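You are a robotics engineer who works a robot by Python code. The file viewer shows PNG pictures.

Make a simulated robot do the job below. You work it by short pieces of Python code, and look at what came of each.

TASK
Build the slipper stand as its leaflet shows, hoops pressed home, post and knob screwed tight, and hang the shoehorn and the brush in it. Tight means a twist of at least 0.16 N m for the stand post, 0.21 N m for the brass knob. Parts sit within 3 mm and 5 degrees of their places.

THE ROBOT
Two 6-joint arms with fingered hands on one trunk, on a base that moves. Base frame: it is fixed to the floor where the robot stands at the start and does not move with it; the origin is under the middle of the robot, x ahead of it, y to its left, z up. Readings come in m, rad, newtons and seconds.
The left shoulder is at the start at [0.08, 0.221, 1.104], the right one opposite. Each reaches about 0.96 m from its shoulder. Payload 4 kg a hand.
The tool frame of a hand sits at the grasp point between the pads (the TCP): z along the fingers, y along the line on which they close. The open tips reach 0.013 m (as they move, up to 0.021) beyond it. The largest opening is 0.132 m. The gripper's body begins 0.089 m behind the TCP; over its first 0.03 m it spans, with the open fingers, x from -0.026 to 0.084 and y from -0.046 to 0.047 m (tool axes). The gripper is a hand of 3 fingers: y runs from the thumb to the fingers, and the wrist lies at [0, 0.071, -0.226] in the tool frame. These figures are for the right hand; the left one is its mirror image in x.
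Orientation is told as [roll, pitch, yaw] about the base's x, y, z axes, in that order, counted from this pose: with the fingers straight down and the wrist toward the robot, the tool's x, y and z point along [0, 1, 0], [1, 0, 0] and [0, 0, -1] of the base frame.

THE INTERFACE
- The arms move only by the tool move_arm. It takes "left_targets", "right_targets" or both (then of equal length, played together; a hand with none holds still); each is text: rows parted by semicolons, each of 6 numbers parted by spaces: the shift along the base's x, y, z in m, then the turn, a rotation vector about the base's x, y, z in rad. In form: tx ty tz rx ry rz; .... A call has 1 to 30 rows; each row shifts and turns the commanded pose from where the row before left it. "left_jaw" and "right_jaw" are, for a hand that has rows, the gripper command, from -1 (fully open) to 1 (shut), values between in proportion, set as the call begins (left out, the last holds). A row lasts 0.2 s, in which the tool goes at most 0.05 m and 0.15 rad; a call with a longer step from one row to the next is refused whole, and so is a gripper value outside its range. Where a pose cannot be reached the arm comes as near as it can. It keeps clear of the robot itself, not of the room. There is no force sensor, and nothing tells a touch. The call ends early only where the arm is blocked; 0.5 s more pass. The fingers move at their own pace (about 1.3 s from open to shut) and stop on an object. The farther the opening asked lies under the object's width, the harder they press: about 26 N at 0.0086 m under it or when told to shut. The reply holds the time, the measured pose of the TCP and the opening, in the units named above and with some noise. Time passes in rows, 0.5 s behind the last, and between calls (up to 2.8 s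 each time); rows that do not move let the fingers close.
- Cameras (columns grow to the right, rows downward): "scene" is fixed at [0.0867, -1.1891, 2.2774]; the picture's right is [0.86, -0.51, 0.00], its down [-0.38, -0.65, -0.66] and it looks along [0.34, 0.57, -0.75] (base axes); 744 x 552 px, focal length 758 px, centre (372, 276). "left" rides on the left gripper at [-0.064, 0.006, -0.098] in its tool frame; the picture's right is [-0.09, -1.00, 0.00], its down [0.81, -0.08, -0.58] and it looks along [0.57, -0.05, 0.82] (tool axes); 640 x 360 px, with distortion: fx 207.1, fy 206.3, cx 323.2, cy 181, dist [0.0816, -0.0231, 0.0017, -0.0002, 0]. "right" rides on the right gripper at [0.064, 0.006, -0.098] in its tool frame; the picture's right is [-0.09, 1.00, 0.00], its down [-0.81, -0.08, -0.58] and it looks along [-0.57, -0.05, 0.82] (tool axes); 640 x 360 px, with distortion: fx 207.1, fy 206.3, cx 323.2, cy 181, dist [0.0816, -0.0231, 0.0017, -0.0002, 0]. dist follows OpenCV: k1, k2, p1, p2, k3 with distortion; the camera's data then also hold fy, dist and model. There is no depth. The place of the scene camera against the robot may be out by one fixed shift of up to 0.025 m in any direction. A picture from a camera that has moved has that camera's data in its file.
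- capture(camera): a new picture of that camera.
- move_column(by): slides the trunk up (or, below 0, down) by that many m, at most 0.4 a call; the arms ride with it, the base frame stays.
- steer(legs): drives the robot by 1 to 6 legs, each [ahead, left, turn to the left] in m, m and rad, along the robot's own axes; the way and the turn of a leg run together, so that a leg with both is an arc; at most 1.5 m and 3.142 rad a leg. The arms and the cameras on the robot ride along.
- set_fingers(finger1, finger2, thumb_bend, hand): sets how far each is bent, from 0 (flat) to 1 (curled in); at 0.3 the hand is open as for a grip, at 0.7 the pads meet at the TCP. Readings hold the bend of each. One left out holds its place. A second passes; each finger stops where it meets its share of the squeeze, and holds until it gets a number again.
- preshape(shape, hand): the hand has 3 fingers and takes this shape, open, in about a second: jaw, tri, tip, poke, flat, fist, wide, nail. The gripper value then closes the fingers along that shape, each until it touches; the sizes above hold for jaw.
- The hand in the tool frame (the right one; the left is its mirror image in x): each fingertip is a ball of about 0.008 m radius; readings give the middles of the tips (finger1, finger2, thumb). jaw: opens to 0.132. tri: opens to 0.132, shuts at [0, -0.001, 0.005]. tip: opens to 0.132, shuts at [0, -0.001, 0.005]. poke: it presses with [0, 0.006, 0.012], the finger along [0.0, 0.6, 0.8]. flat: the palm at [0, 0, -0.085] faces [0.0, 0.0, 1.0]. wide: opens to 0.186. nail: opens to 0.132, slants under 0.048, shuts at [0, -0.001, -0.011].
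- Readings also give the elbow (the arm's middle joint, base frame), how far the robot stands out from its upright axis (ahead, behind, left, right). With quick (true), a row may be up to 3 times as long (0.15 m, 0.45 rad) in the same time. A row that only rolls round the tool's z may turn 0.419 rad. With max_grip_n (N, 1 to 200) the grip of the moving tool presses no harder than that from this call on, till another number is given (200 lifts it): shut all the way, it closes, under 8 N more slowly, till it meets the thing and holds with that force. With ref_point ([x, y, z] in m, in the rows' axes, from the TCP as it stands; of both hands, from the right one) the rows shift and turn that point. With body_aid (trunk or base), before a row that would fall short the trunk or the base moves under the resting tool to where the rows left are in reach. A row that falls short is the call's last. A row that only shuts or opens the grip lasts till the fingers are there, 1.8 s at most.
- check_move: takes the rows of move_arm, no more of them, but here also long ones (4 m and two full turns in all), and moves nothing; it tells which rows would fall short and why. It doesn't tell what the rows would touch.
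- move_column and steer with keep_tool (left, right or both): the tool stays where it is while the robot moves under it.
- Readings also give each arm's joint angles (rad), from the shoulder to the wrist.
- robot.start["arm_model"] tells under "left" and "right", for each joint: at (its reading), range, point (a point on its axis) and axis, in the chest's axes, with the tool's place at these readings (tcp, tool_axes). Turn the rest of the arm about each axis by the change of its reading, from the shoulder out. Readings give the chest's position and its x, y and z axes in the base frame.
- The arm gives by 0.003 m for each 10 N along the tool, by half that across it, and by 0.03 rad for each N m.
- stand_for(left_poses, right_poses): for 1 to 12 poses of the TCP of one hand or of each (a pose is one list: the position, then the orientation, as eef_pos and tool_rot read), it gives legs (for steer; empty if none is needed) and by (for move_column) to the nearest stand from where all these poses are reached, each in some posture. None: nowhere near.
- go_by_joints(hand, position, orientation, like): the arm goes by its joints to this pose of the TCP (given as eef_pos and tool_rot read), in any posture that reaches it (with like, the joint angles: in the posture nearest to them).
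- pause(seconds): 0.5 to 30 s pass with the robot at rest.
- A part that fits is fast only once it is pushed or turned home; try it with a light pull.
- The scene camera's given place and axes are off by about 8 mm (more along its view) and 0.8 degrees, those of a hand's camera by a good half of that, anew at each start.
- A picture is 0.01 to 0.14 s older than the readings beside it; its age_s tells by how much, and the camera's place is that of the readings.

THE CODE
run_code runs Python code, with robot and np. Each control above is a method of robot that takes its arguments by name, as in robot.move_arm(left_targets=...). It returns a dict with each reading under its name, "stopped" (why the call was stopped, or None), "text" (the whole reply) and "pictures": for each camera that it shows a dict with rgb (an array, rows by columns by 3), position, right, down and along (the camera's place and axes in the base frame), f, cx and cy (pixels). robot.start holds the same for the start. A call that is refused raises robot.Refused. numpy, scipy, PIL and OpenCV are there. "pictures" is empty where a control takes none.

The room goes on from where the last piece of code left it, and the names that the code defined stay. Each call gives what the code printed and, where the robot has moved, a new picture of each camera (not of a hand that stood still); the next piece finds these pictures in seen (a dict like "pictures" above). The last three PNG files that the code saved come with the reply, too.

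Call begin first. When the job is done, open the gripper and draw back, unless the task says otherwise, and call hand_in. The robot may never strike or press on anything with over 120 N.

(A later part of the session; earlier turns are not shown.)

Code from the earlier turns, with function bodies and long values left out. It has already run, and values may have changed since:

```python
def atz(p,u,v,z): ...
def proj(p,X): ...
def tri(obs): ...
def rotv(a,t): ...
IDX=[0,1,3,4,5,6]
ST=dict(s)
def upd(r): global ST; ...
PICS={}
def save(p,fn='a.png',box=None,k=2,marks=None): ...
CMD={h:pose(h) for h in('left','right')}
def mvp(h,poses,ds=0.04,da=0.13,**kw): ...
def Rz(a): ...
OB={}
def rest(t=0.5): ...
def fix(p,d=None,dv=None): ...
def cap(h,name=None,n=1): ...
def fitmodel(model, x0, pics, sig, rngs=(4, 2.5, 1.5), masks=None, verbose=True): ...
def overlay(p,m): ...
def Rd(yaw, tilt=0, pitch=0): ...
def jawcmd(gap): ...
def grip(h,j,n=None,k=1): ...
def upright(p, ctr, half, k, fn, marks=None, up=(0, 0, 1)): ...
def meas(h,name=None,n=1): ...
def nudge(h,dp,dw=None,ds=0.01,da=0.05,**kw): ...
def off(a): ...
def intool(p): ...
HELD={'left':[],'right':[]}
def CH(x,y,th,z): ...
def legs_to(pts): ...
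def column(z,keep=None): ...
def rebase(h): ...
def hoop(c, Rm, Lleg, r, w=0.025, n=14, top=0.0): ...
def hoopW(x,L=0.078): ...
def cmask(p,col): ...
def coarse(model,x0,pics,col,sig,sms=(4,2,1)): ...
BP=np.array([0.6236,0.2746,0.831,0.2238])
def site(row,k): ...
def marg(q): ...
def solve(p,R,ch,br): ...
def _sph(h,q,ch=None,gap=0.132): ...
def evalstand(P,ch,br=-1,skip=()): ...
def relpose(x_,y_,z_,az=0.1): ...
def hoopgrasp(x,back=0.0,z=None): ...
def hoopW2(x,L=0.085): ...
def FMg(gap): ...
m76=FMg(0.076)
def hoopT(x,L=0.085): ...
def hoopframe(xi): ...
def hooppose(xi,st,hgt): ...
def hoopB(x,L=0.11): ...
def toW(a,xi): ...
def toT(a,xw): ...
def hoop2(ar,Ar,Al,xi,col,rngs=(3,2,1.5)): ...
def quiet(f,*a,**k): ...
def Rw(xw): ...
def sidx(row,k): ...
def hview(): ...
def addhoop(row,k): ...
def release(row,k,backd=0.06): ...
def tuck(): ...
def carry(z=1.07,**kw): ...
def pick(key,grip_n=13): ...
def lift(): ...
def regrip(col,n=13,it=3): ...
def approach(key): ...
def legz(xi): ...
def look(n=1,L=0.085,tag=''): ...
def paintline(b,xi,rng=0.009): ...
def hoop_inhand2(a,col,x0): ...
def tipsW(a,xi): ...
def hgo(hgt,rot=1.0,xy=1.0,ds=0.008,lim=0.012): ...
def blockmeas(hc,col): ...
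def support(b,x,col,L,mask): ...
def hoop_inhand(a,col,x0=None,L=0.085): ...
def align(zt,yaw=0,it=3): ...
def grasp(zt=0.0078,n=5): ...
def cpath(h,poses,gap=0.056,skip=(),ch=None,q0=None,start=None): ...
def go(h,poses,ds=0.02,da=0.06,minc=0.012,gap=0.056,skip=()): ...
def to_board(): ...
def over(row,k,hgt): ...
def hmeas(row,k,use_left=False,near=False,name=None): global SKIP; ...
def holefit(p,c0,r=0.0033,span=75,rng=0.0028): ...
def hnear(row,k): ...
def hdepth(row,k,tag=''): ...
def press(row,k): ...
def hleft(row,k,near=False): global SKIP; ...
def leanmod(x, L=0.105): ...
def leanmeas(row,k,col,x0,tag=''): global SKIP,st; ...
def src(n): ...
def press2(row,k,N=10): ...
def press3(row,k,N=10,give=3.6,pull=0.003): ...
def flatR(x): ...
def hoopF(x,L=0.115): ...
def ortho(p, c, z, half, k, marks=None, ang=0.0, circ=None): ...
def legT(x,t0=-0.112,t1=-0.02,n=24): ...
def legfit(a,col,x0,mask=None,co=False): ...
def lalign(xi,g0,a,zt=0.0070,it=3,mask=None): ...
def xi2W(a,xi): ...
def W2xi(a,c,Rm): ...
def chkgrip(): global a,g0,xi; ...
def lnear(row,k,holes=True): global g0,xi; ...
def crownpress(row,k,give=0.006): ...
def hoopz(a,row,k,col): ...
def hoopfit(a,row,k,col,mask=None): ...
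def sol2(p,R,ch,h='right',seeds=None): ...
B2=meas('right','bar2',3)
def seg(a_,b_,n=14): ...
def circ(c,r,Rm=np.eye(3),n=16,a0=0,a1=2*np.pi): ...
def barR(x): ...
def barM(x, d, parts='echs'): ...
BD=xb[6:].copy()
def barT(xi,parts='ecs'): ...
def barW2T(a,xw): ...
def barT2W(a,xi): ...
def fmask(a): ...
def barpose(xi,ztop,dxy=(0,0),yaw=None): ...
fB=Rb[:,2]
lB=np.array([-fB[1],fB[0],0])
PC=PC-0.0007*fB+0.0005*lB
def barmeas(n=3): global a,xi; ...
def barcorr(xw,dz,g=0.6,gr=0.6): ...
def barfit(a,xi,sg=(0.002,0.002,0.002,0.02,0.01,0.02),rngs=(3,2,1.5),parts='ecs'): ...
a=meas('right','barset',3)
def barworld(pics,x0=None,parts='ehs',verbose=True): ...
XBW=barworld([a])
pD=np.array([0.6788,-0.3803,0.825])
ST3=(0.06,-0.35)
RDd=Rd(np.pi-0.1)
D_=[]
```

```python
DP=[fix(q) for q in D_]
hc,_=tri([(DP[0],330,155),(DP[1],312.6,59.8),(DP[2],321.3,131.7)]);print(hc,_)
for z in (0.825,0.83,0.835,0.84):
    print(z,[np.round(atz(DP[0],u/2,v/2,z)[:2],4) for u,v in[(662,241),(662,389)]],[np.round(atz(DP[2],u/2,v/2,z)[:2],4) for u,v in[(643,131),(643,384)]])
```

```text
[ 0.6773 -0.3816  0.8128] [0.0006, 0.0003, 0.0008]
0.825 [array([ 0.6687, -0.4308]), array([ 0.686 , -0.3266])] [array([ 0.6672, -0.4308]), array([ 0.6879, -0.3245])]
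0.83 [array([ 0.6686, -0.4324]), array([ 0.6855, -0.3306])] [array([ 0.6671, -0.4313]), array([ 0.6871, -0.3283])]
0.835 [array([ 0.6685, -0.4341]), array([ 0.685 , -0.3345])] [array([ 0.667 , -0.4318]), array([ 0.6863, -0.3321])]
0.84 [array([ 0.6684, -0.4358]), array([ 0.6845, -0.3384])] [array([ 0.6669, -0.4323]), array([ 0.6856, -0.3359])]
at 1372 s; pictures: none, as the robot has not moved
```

```python
def dishM(x): return [circ([x[0],x[1],x[2]+x[3]],x[4],n=48),circ(x[:3],x[5],n=16),circ(x[:3],x[6],n=32)]
xd=fitmodel(dishM,[0.6773,-0.3816,0.8128,0.021,0.051,0.0044,0.038],DP,[0.002,0.002,0.002,0.003,0.002,0.001,0.002],rngs=(3,2,1.5));print(xd)
save(DP[2],'a.png',k=4,box=(230,0,420,210),marks=overlay(DP[2],dishM(xd)))
# low views in which the dish and knob are seen from the side
cands=[]
for n_,p in PICS.items():
    if p.get('h') not in('left','right'):continue
    for tg,nm in((np.array([0.6773,-0.3816,0.82]),'dish'),(np.array([0.6988,-0.4592,0.82]),'knob')):
        v=tg-p['position'];uv=proj(p,tg[None])[0]
        if v@p['along']>0.05 and 10<uv[0]<630 and 10<uv[1]<350: cands.append((nm,round(np.degrees(np.arctan2(-v[2],np.hypot(*v[:2])))),round(np.linalg.norm(v),2),n_,uv.round()))
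for c in sorted(cands,key=lambda c:(c[0],c[1]))[:60]: print(c)
```

```text
n 445 med 0.22025570014216325
[ 0.6771 -0.382   0.8156  0.0186  0.0509  0.0043  0.0376]
('dish', 13, np.float64(0.76), 'hb0l', array([481., 267.]))
('dish', 20, np.float64(0.76), 'ps3', array([574., 134.]))
('dish', 20, np.float64(0.76), 'ps4', array([575., 133.]))
('dish', 21, np.float64(0.29), 'pp2', array([464., 307.]))
('dish', 26, np.float64(0.3), 'pp1', array([448., 281.]))
('dish', 28, np.float64(0.81), 'lcal9', array([611., 278.]))
('dish', 29, np.float64(0.31), 'pp3', array([443., 270.]))
('dish', 33, np.float64(0.31), 'pp0', array([414., 254.]))
('dish', 36, np.float64(0.65), 'cal9', array([417., 252.]))
('dish', 39, np.float64(0.32), 'hand33', array([474., 102.]))
('dish', 39, np.float64(0.32), 'hand0', array([474., 102.]))
('dish', 39, np.float64(0.32), 'hand_tip', array([474., 102.]))
('dish', 39, np.float64(0.32), 'hand_tri', array([474., 102.]))
('dish', 39, np.float64(0.32), 'hand_nail', array([474., 102.]))
('dish', 39, np.float64(0.32), 'hand_jaw', array([474., 102.]))
('dish', 40, np.float64(0.25), 'bar2', array([400., 224.]))
('dish', 51, np.float64(0.31), 'bar1', array([385., 186.]))
('dish', 52, np.float64(0.55), 'ov1', array([507., 288.]))
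('dish', 57, np.float64(0.2), 't4', array([215., 264.]))
('dish', 67, np.float64(0.36), 'tr0', array([362., 228.]))
('dish', 71, np.float64(0.31), 'tr1', array([274., 247.]))
('dish', 86, np.float64(0.24), 't2', array([310., 289.]))
('knob', 12, np.float64(0.84), 'hb0l', array([487., 264.]))
('knob', 17, np.float64(0.78), 'cal3', array([448., 316.]))
('knob', 18, np.float64(0.84), 'ps4', array([579., 121.]))
('knob', 19, np.float64(0.8), 'ps2', array([620., 195.]))
('knob', 19, np.float64(0.84), 'ps3', array([578., 122.]))
('knob', 28, np.float64(0.22), 'pp2', array([486., 258.]))
('knob', 31, np.float64(0.39), 'hand33', array([431., 112.]))
('knob', 31, np.float64(0.39), 'hand0', array([431., 112.]))
('knob', 31, np.float64(0.39), 'hand_tip', array([431., 112.]))
('knob', 31, np.float64(0.39), 'hand_tri', array([431., 112.]))
('knob', 31, np.float64(0.39), 'hand_nail', array([431., 112.]))
('knob', 31, np.float64(0.39), 'hand_jaw', array([431., 112.]))
('knob', 34, np.float64(0.24), 'pp1', array([463., 232.]))
('knob', 37, np.float64(0.25), 'pp3', array([456., 222.]))
('knob', 42, np.float64(0.25), 'pp0', array([421., 207.]))
('knob', 47, np.float64(0.6), 'ov1', array([557., 295.]))
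('knob', 54, np.float64(0.2), 'bar2', array([406., 162.]))
('knob', 57, np.float64(0.39), 'tr0', array([365., 187.]))
('knob', 63, np.float64(0.27), 'bar1', array([387., 132.]))
('knob', 64, np.float64(0.19), 't4', array([314., 249.]))
('knob', 68, np.float64(0.26), 't2', array([384., 272.]))
('knob', 70, np.float64(0.26), 't3', array([297., 304.]))
('knob', 72, np.float64(0.31), 'tr1', array([330., 231.]))
('knob', 85, np.float64(0.22), 'f2', array([303., 315.]))
at 1372 s; pictures: a.png
```

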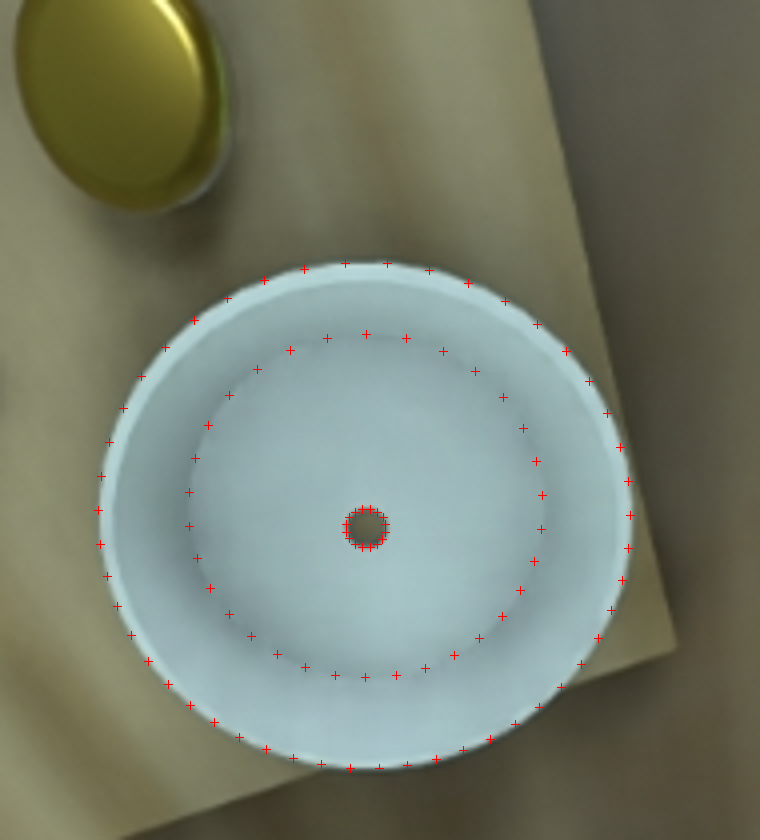

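```python
def zmarks(c,zs): return [np.r_[c[:2],z] for z in zs]
i1=[upright(fix(PICS[n_]),np.array([0.6771,-0.382,0.822]),(0.07,0.045),4.5,None,marks=zmarks(xd,[0.81,0.8156,0.8342])) for n_ in('pp2','pp1')]
i2=[upright(fix(PICS[n_]),np.array([0.6988,-0.4592,0.822]),(0.035,0.03),9,None,marks=zmarks([0.6988,-0.4592],[0.81,0.82,0.83,0.84])) for n_ in('pp2','pp1')]
save(np.vstack([np.hstack(i1),np.hstack(i2)]),k=1)
```

```text
at 1372 s; pictures: a.png
```

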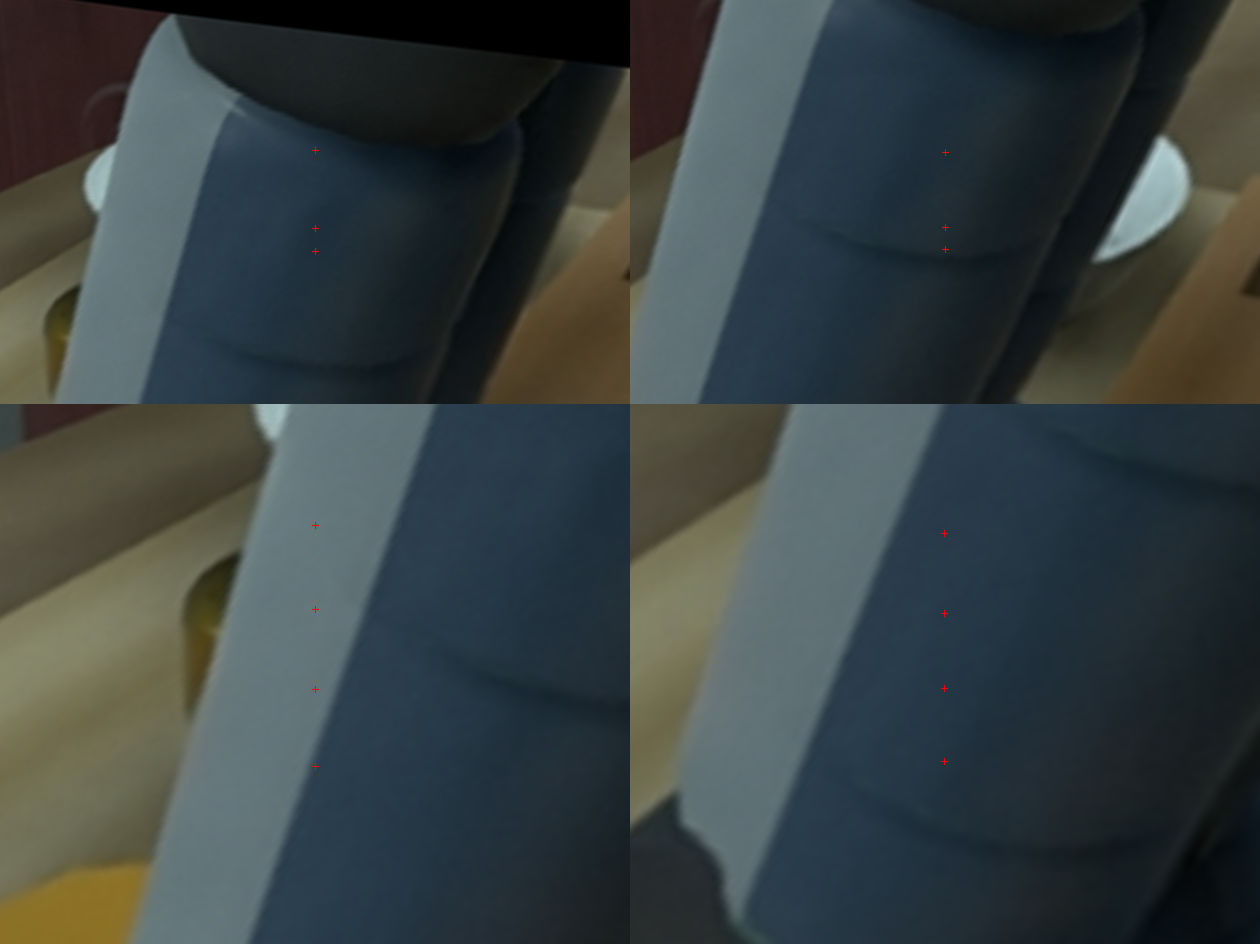

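```python
KP=np.array([0.6988,-0.4592,0.82]);best=None
for tilt in (0.45,-0.45):
    R=Rd(np.pi-0.1,tilt);print(tilt,R[:,2].round(2),(R@[0.064,0,-0.098]).round(3))
tilt=0.5 if Rd(np.pi-0.1,0.5)[1,2]>0 else -0.5
R=Rd(np.pi-0.1,tilt);p=KP+[-0.01,-0.06,0.062];pa=[(p+[0,0,0.04],RDd),(p,R)];print(cpath('right',pa,0.132))
go('right',pa,0.025,0.1,gap=0.132);KS=meas('right','knobside',4);ks=fix(KS);print(ks['position'])
i1=upright(ks,np.array([0.6771,-0.382,0.822]),(0.07,0.043),7,None,marks=zmarks(xd,[0.81,0.8156,0.8342]))
i2=upright(ks,KP,(0.035,0.025),14,None,marks=zmarks(KP,[0.81,0.82,0.83,0.84]))
w_=min(i1.shape[1],i2.shape[1]);save(np.vstack([i1[:,:w_],i2[:,:w_]]),k=1)
```

```text
0.45 [-0.04 -0.43 -0.9 ] [-0.001 -0.015  0.116]
-0.45 [ 0.04  0.43 -0.9 ] [-0.01 -0.1   0.06]
{'ok': False, 'at': array([ 0.6888, -0.5192,  0.8953]), 'q': array([ 0.215 ,  0.1504,  0.    ,  1.6559,  0.2535, -1.0863, -3.002 ])}
Traceback (most recent call last):
  File "code189", line 6, in <module>
    go('right',pa,0.025,0.1,gap=0.132);KS=meas('right','knobside',4);ks=fix(KS);print(ks['position'])
    ~~^^^^^^^^^^^^^^^^^^^^^^^^^^^^^^^^
  File "code100", line 11, in go
    if not c['ok'] or c['clear'][0]<minc or c['dq']>0.45: raise Exception('path %s'%c)
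                                                          ^^^^^^^^^^^^^^^^^^^^^^^^^^^^
Exception: path {'ok': False, 'at': array([ 0.6888, -0.5192,  0.8953]), 'q': array([ 0.215 ,  0.1504,  0.    ,  1.6559,  0.2535, -1.0863, -3.002 ])}
at 1372 s; pictures: none, as the robot has not moved
```

```python
for dy in (0.3,0.45,0.6):
    R=Rd(np.pi-dy,tilt);dr=R[:,2]*[1,1,0];dr/=np.linalg.norm(dr);p=KP-0.06*dr+[0,0,0.062];pa=[(p+[0,0,0.04],Rd(np.pi-dy)),(p,R)];c=cpath('right',pa,0.132);print(dy,c)
    if c['ok'] and c['marg']>0.08 and c['clear'][0]>0.012:break
go('right',pa,0.025,0.1,gap=0.132);KS=meas('right','knobside',4);ks=fix(KS);print(ks['position'])
i1=upright(ks,np.array([0.6771,-0.382,0.822]),(0.07,0.043),7,None,marks=zmarks(xd,[0.81,0.8156,0.8342]))
i2=upright(ks,KP,(0.035,0.025),14,None,marks=zmarks(KP,[0.81,0.82,0.83,0.84]))
w_=min(i1.shape[1],i2.shape[1]);save(np.vstack([i1[:,:w_],i2[:,:w_]]),k=1)
```

```text
0.3 {'ok': True, 'clear': (0.024, 'h0', 'tray'), 'marg': 0.18, 'dq': 0.08, 'q': array([ 0.25,  0.07,  0.  ,  1.67,  0.28, -0.95, -2.82])}
[ 0.6405 -0.6183  0.9381]
at 1376 s; pictures: scene, right, a.png
```

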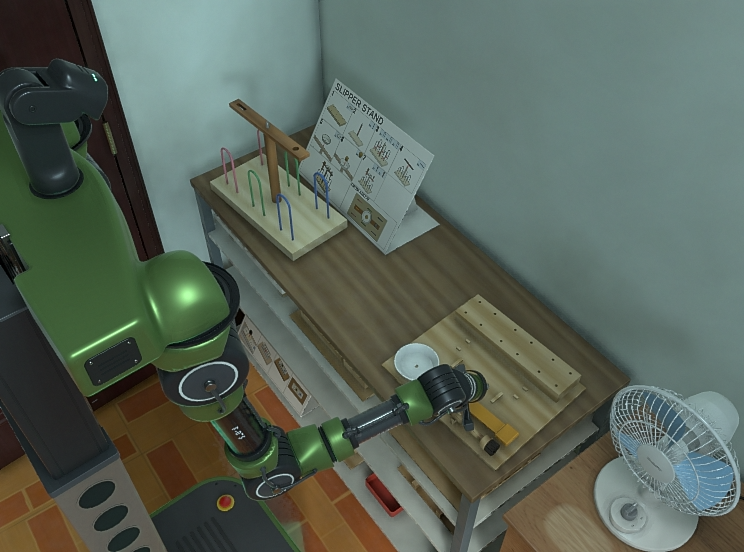

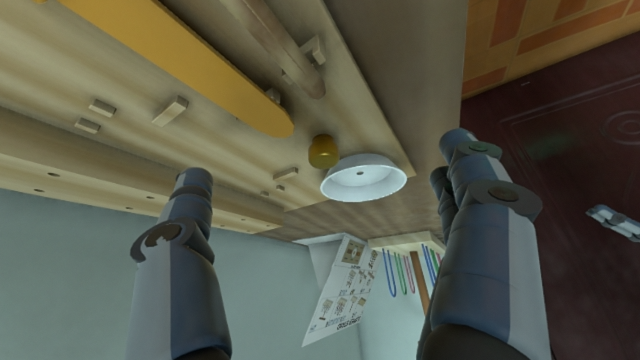

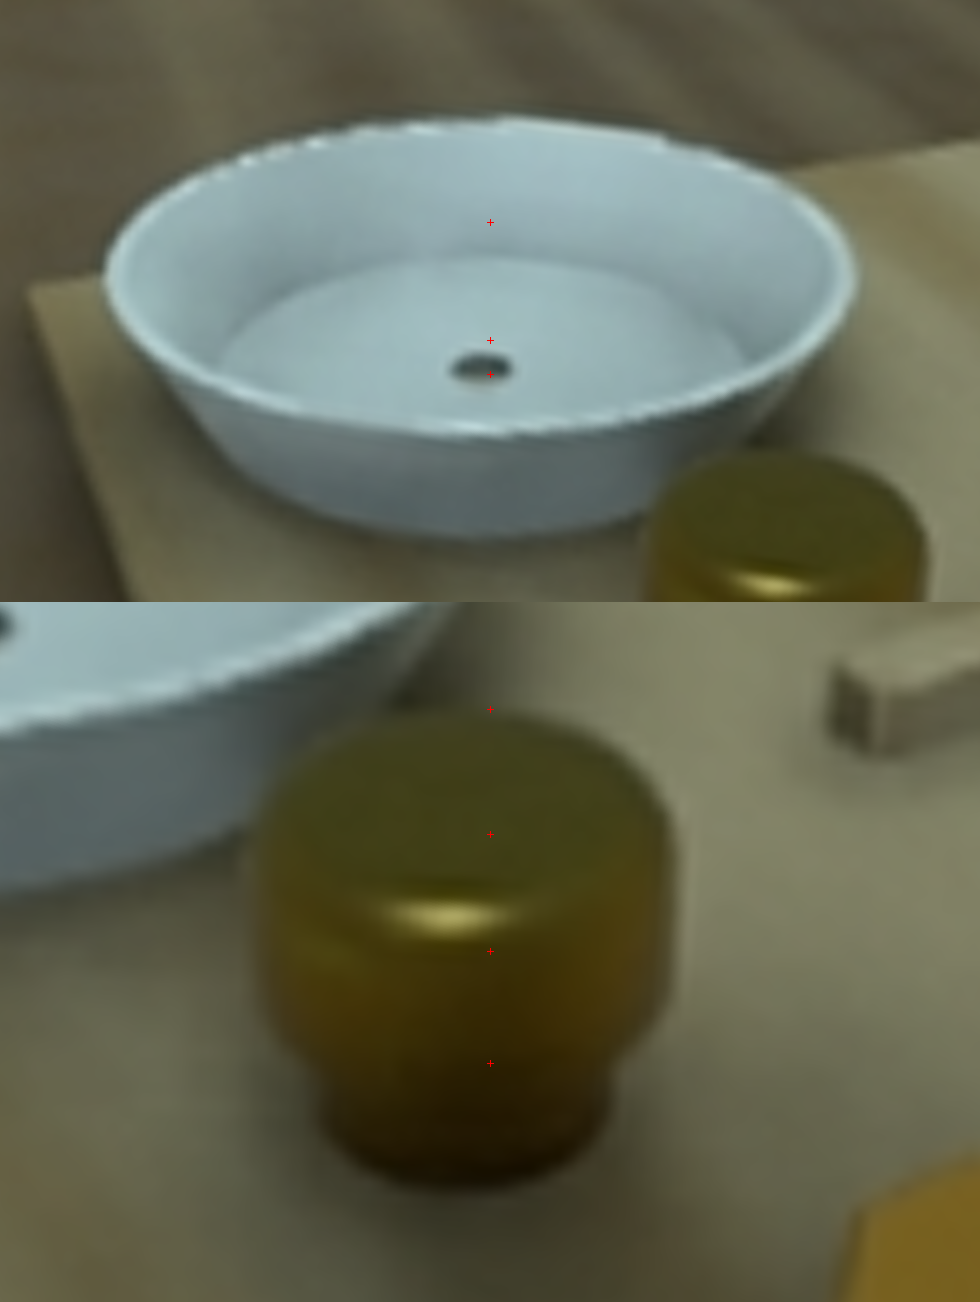

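```python
xd=fitmodel(dishM,[0.6765,-0.3816,0.812,0.019,0.0515,0.0046,0.038],DP+[ks,fix(B2)],[0.002,0.002,0.002,0.003,0.002,0.001,0.002],rngs=(3,2,1.5),masks=[fmask(q)*0 for q in D_]+[None,m76]);print(xd)
DD=xd[3:].copy()
def dishT(x):
    R=rotv([1,0,0],x[3])@rotv([0,1,0],x[4]);c=np.array(x[:3])   # c: centre of the floor's hole, tool frame; tool z is down
    return [circ(c-R[:,2]*DD[0],DD[1],R,n=60),circ(c,DD[2],R,n=20),circ(c,DD[3],R,n=30)]
def dishfit(a,x0,sg=(0.002,0.002,0.002,0.02,0.02),rngs=(3,2,1.5)):
    x=fitmodel(dishT,x0,[intool(a)],sg,rngs=rngs,masks=[fmask(a)],verbose=False);print('dish in hand',(x[:3]*1000).round(1),'rim z',round((x[2]-DD[0])*1000,1),x[3:].round(3),'gap',ST['right_finger_gap']);return x
pg=np.r_[xd[:2],xd[2]+DD[0]+0.003]
go('right',[(CMD['right'][0]+[0,0,0.04],Rd(np.pi-0.3)),(pg+[0,0,0.06],RDd)],0.025,0.1,gap=0.132);grip('right',jawcmd(0.118))
rebase('right');mvp('right',[(pg+[0,0,0.02],RDd)],0.012)
a=meas('right',None,3);xi=np.r_[a['tR'].T@(xd[:3]-a['tp']),0,0];print(xi);xi=dishfit(a,xi);save(a,k=2,marks=overlay(intool(a),dishT(xi)))
```

```text
n 722 med 0.3028950569138503
[ 0.6776 -0.3816  0.8113  0.019   0.0519  0.0043  0.0384]
[-0.0012 -0.0001  0.0406  0.      0.    ]
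dish in hand [-1.3  0.9 42.6] rim z 23.6 [ 0.003 -0.001] gap 0.1172
at 1382 s; pictures: scene, right, a.png
```

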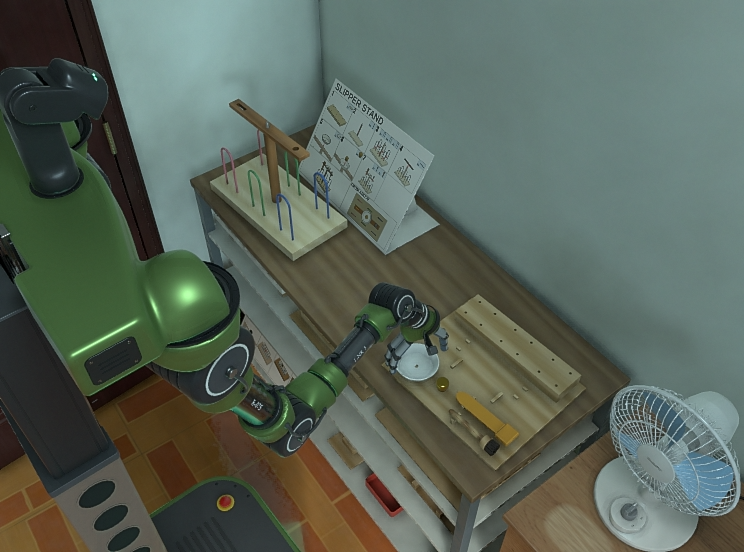

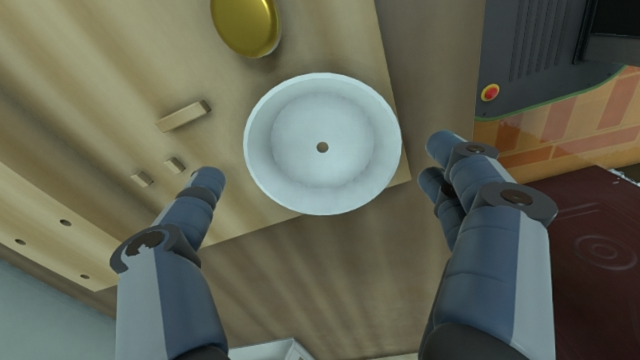

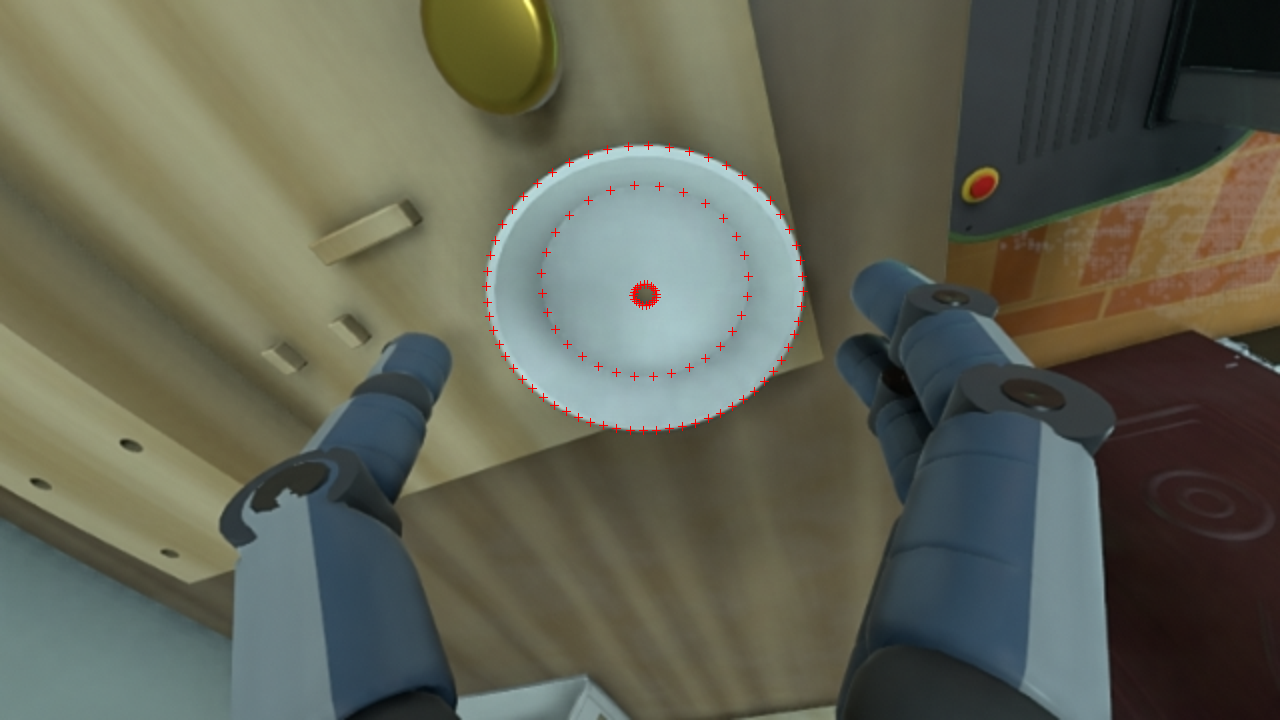

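```python
print(ST['right_fingertips']);grip('right',jawcmd(0.112));T=np.mean([np.array((rest(),ST['right_fingertips'])[1]) for i in range(3)],0);print(T)
zb=T[:,2].mean();zt=zb-0.002
d=xi[:3]-[0,0.0005,zt+DD[0]];nudge('right',a['tR']@d,ds=0.006);xi[:3]-=d
a=meas('right',None,3);xi=dishfit(a,xi);print(zt);save(a,k=2,marks=overlay(intool(a),dishT(xi)))
```

```text
[[0.0121, 0.0673, 0.004], [-0.0122, 0.067, 0.005], [-0.0004, -0.0675, 0.0045]]
[[ 0.0119  0.0642  0.0053]
 [-0.0126  0.0638  0.005 ]
 [-0.0001 -0.0646  0.0038]]
dish in hand [-0.1  0.6 22.9] rim z 3.9 [ 0.002 -0.001] gap 0.1112
0.0027
at 1386 s; pictures: scene, right, a.png
```

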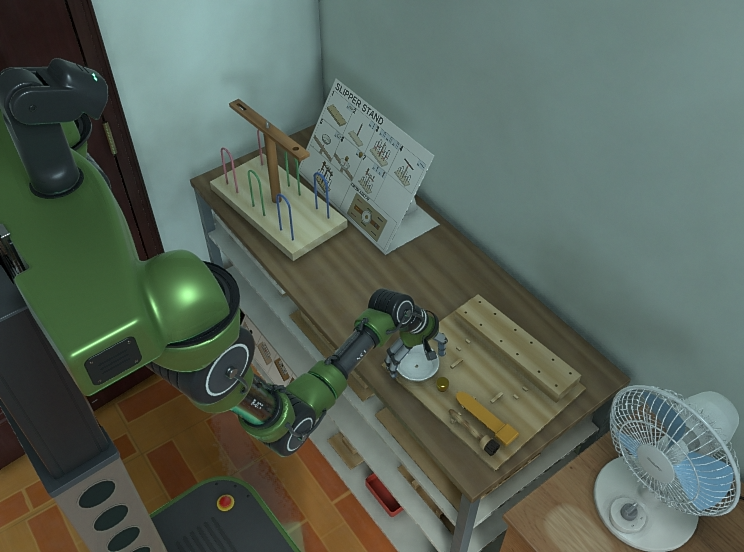

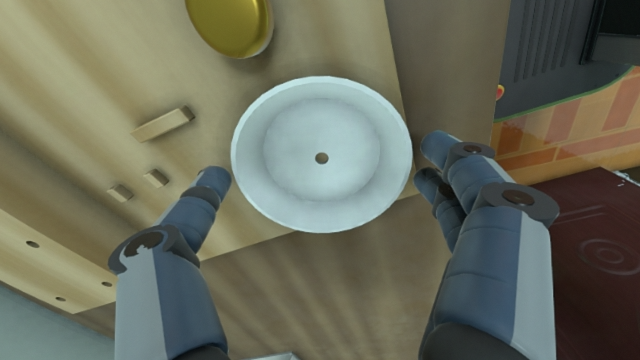

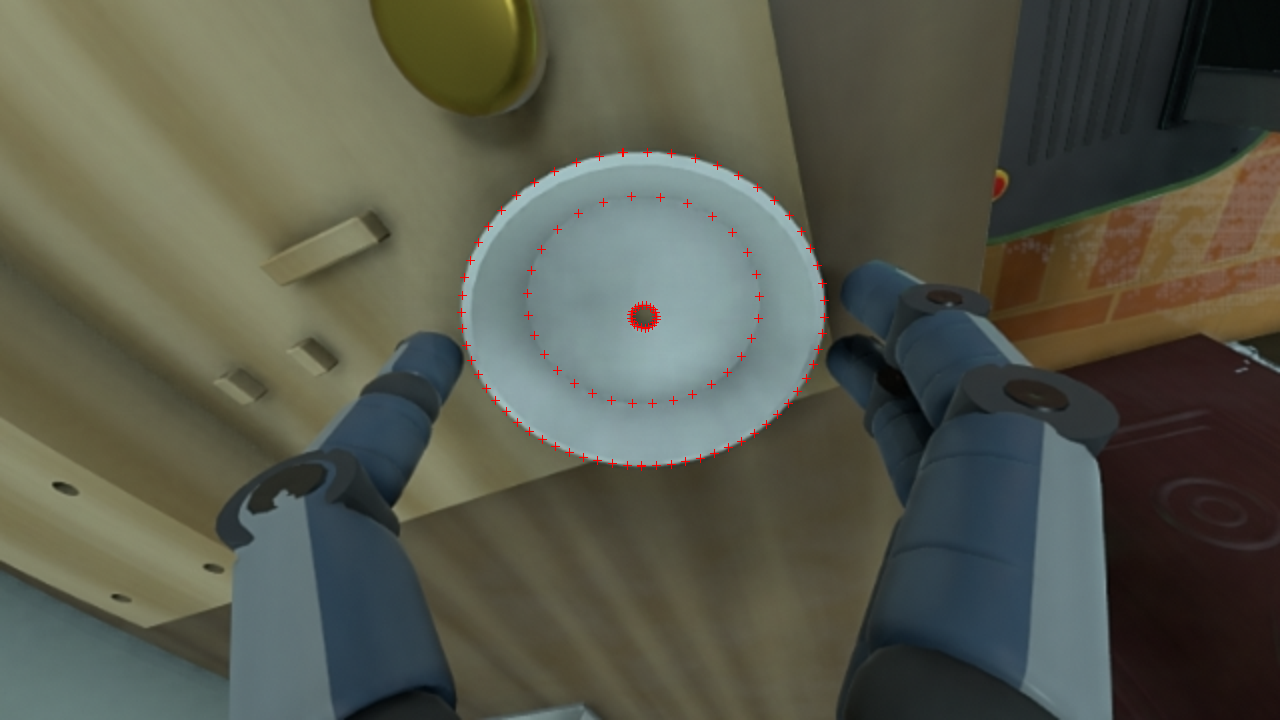

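```python
nudge('right',[0,0,-0.0015],ds=0.001);xi[2]-=0.0015;a=meas('right',None,2);xi=dishfit(a,xi)
grip('right',1,6);a=meas('right',None,2);xi=dishfit(a,xi)
for dz in(0.004,0.008):
    if ST['right_finger_gap']<0.09:break
    nudge('right',[0,0,dz],ds=0.003);a=meas('right',None,2);xi=dishfit(a,xi)
upd(robot.pause(seconds=2));a=meas('right',None,2);xi=dishfit(a,xi)
save(a,k=2,marks=overlay(intool(a),dishT(xi)))
```

```text
dish in hand [-0.6  0.3 19.9] rim z 0.9 [ 0.003 -0.001] gap 0.1112
dish in hand [-0.8  1.9 19.9] rim z 0.9 [ 0.006 -0.002] gap 0.0942
dish in hand [-0.8  1.9 19.9] rim z 0.9 [ 0.006 -0.007] gap 0.0942
dish in hand [-0.9  1.9 19.9] rim z 0.9 [ 0.007 -0.007] gap 0.0942
dish in hand [-0.9  1.9 19.9] rim z 0.9 [ 0.007 -0.007] gap 0.0942
at 1395 s; pictures: scene, right, a.png
```

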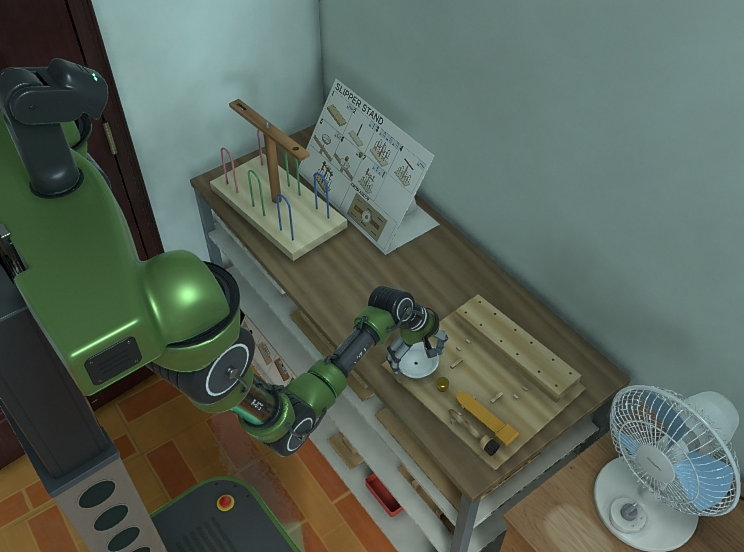

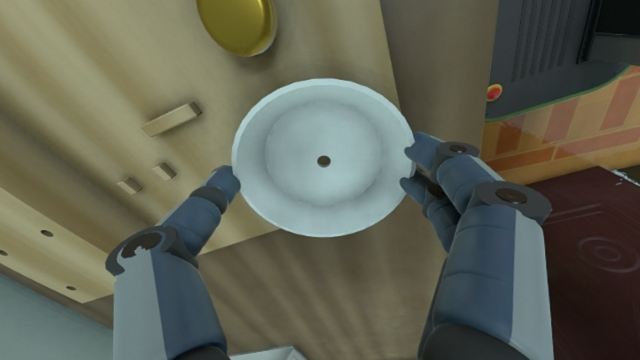

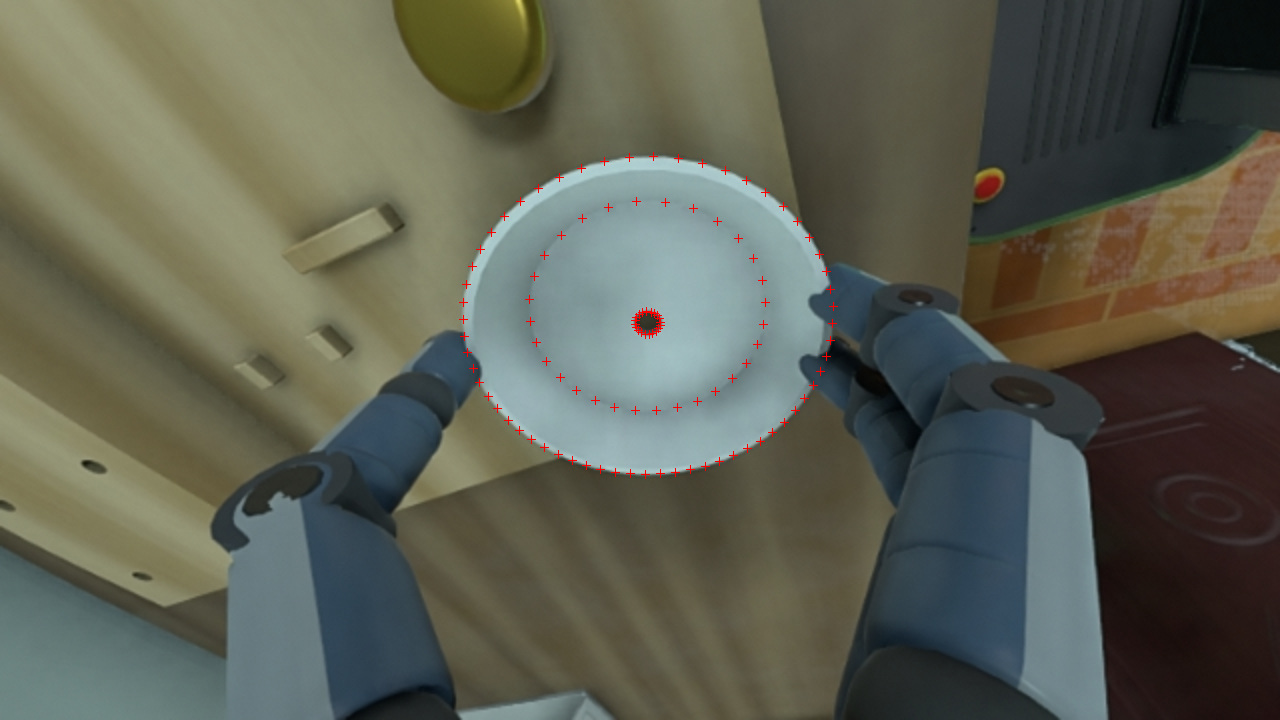

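```python
HELD['right']=[((x_,y_,0.012),0.012) for x_,y_ in((0.04,0),(-0.04,0),(0,0.04),(0,-0.04),(0,0))]
def dishpose(xi,zfloor,dxy=(0,0),yaw=np.pi+0.2):
    R=Rd(yaw)@(rotv([1,0,0],xi[3])@rotv([0,1,0],xi[4])).T;return PC+[dxy[0],dxy[1],zfloor]-R@xi[:3],R
nudge('right',[0,0,0.07],ds=0.015);a=cap('right');xi=dishfit(a,xi)
bx,by,bt=ST['robot x, y, heading']
pc=np.array([bx,by,0])+Rz(bt)@np.array([0.665,0.0,1.005]);Rc=Rd(np.pi+0.1)
print(cpath('right',[(pc,Rc)],0.1))
go('right',[(pc,Rc)],0.02,0.05,gap=0.1);column(1.585);a=cap('right');xi=dishfit(a,xi);print(CMD['right'][0])
legs_to([(-0.04,0.095)]);a=meas('right',None,2);xi=dishfit(a,xi);print(CMD['right'][0])
```

```text
dish in hand [-0.9  1.9 19.8] rim z 0.8 [ 0.007 -0.005] gap 0.0942
{'ok': True, 'clear': (0.054, 'held', 'tray'), 'marg': 0.31, 'dq': 0.03, 'q': array([-0.42,  0.56,  0.  ,  1.4 , -0.31, -1.34, -2.69])}
dish in hand [-0.8  1.9 19.8] rim z 0.8 [ 0.004 -0.005] gap 0.0942
[ 0.7202 -0.2462  1.1582]
base [-0.0394, 0.0863, 0.156] [0.745, 0.29, 0.294, 0.314]
dish in hand [-0.9  1.9 19.9] rim z 0.8 [ 0.007 -0.007] gap 0.0942
[0.6217 0.1935 1.1573]
at 1406 s; pictures: scene, right, left
```

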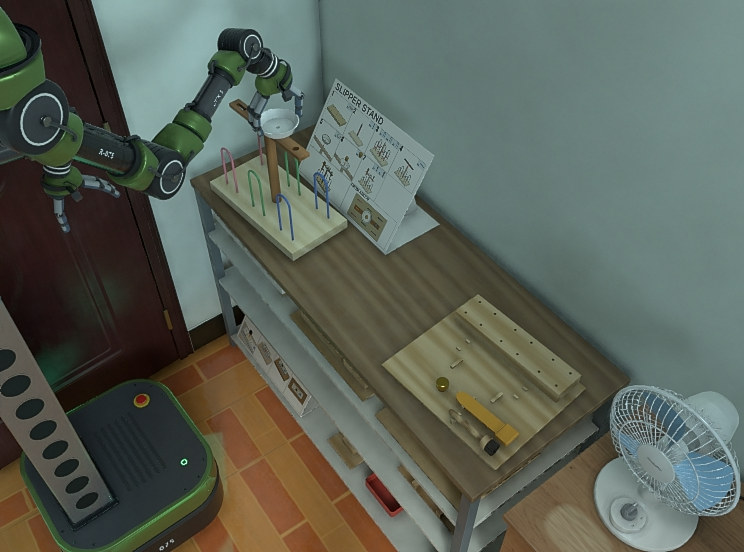

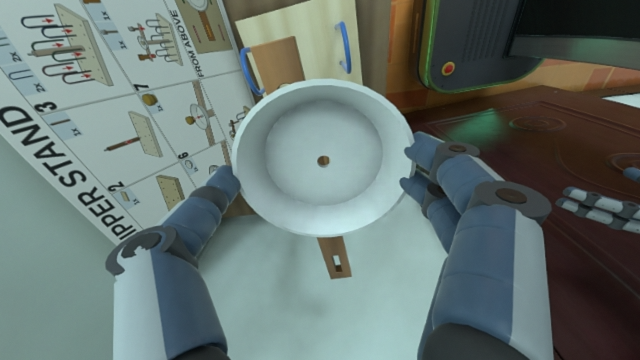

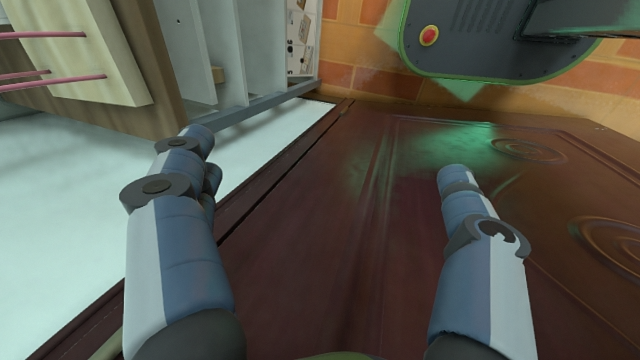

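```python
def dishmeas(n=3):
    global xi,a
    a=meas('right',None,n);xi=dishfit(a,xi);c=a['mp']+a['mR']@xi[:3];e=c-PC;nz=-(a['mR']@rotv([1,0,0],xi[3])@rotv([0,1,0],xi[4]))[:,2]
    print('  hole f,l,z',round(e@fB*1000,1),round(e@lB*1000,1),round(c[2],4),'normal',nz[:2].round(3),'off',off(a)[0]);return c
def dview():
    b=intool(a);im=ortho(fix(a),a['tp']+a['tR']@xi[:3],(a['tp']+a['tR']@xi[:3])[2],(0.012,0.012),25,ang=BP[3]);return im
go('right',[dishpose(xi,1.13),dishpose(xi,1.109)],0.012,0.04,gap=0.1,minc=-0.02)
c=dishmeas();d=(PC-c)*0.7;d[2]=1.1065-c[2];nudge('right',d,ds=0.002);c=dishmeas();save(dview(),k=1)
```

```text
dish in hand [-1.   2.  19.7] rim z 0.6 [ 0.002 -0.01 ] gap 0.093
  hole f,l,z 0.2 -1.1 1.11 normal [ 0.007 -0.002] off [ 0.6 -1.1  0.8]
dish in hand [-1.   2.  19.7] rim z 0.6 [ 0.002 -0.01 ] gap 0.093
  hole f,l,z -1.6 0.4 1.1067 normal [0.009 0.   ] off [-1.1 -0.6  1. ]
at 1410 s; pictures: scene, right, a.png
```

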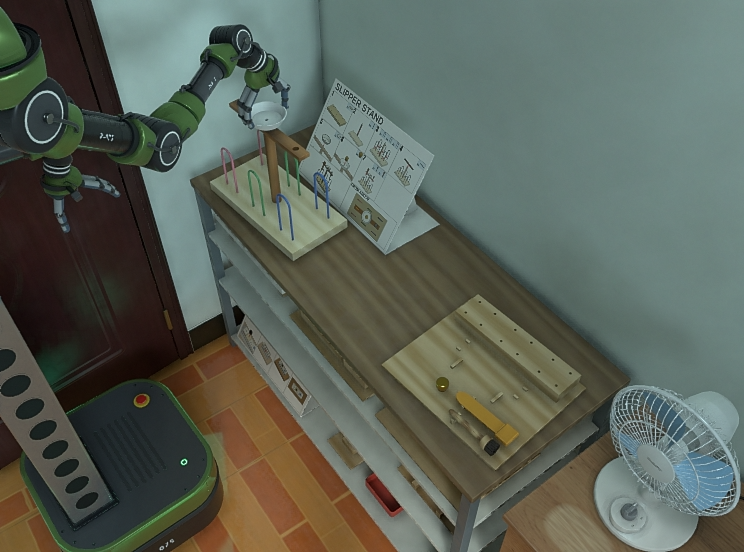

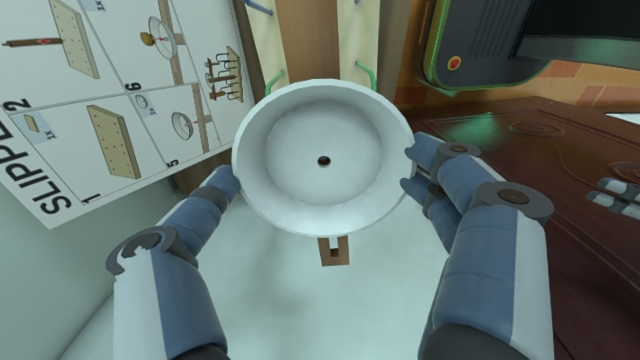

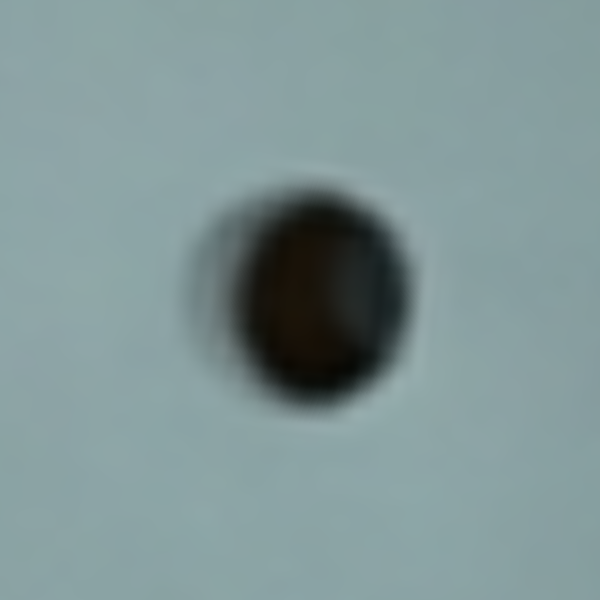

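```python
o0=off(a)[0][2];ims=[]
nudge('right',0.0007*fB+[0,0,-0.003],ds=0.0015);c=dishmeas(2);ims.append(dview())
nudge('right',[0,0,-0.003],ds=0.0015);c=dishmeas(2);ims.append(dview())
save(np.hstack(ims),k=1)
```

```text
dish in hand [-1.   2.  19.7] rim z 0.6 [ 0.001 -0.01 ] gap 0.093
  hole f,l,z -0.1 -0.6 1.1049 normal [ 0.007 -0.   ] off [-0.1 -1.5  2.2]
dish in hand [-1.   2.  19.7] rim z 0.6 [ 0.001 -0.01 ] gap 0.093
  hole f,l,z -0.3 0.1 1.1017 normal [ 0.008 -0.002] off [-0.5 -0.9  2.1]
at 1413 s; pictures: scene, right, a.png
```

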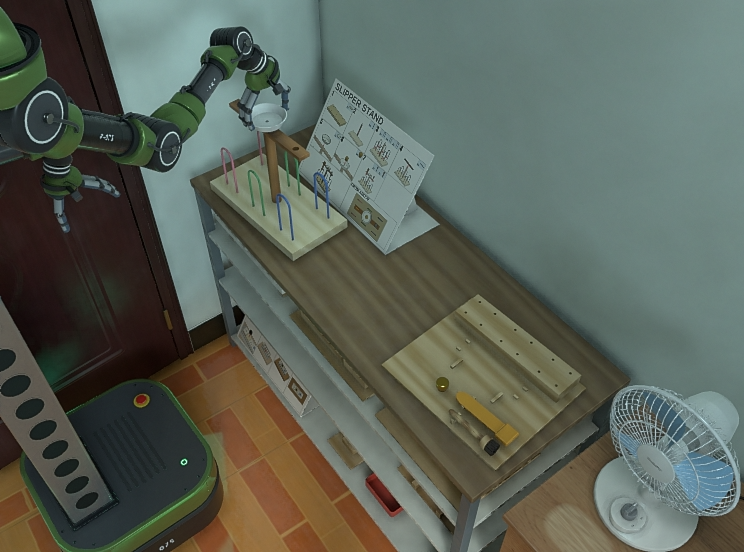

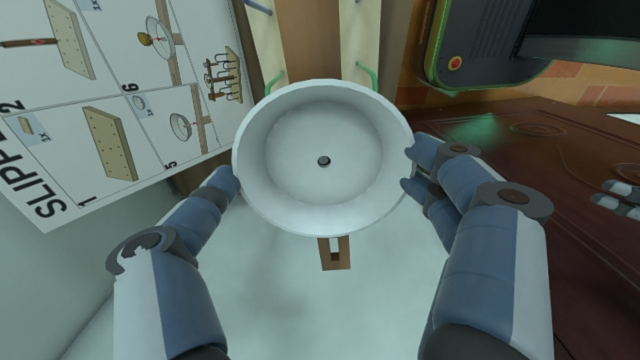

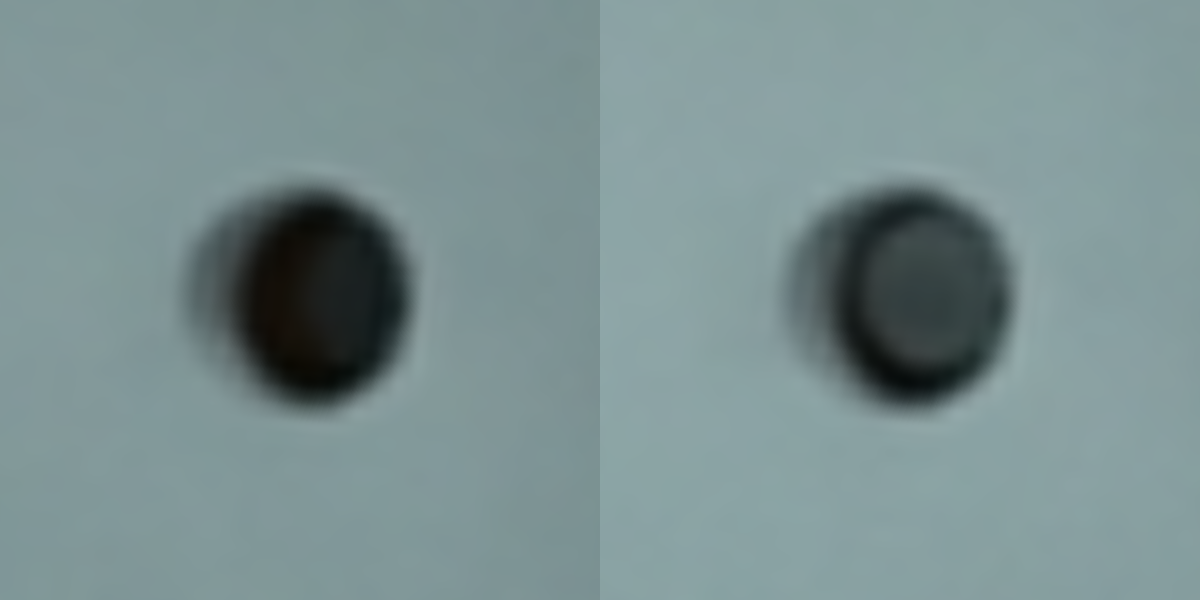

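```python
o0=off(a)[0][2];z0=xi[2]
for dz in(-0.004,-0.005,-0.004,-0.002,-0.0015,-0.0015):
    nudge('right',[0,0,dz],ds=0.002);c=dishmeas(2)
    if off(a)[0][2]-o0>1.5 or xi[2]<z0-0.0005 or abs(xi[4]+0.01)>0.03: print('contact');break
save(a,k=2)
```

```text
dish in hand [-1.   2.  19.6] rim z 0.6 [ 0.001 -0.01 ] gap 0.093
  hole f,l,z 0.3 -0.2 1.0978 normal [ 0.009 -0.   ] off [ 0.2 -1.   2.1]
dish in hand [-1.   2.  19.6] rim z 0.6 [ 0.002 -0.01 ] gap 0.093
  hole f,l,z 0.0 -0.1 1.0935 normal [ 0.007 -0.002] off [-0.1 -1.   2.8]
dish in hand [-1.   2.  19.7] rim z 0.6 [ 0.002 -0.008] gap 0.0929
  hole f,l,z -1.1 -0.7 1.0879 normal [0.007 0.002] off [-1.2 -1.8  1.2]
dish in hand [-0.9  2.1 19.6] rim z 0.5 [ 0.001 -0.006] gap 0.0929
  hole f,l,z -1.0 0.2 1.0861 normal [0.008 0.001] off [-1.2 -0.9  1.4]
dish in hand [-1.1  2.2 19.1] rim z 0.1 [-0.002 -0.009] gap 0.0929
  hole f,l,z -1.0 -0.1 1.0861 normal [ 0.01  -0.001] off [-1.  -1.3  2.4]
contact
at 1419 s; pictures: scene, right, a.png
```

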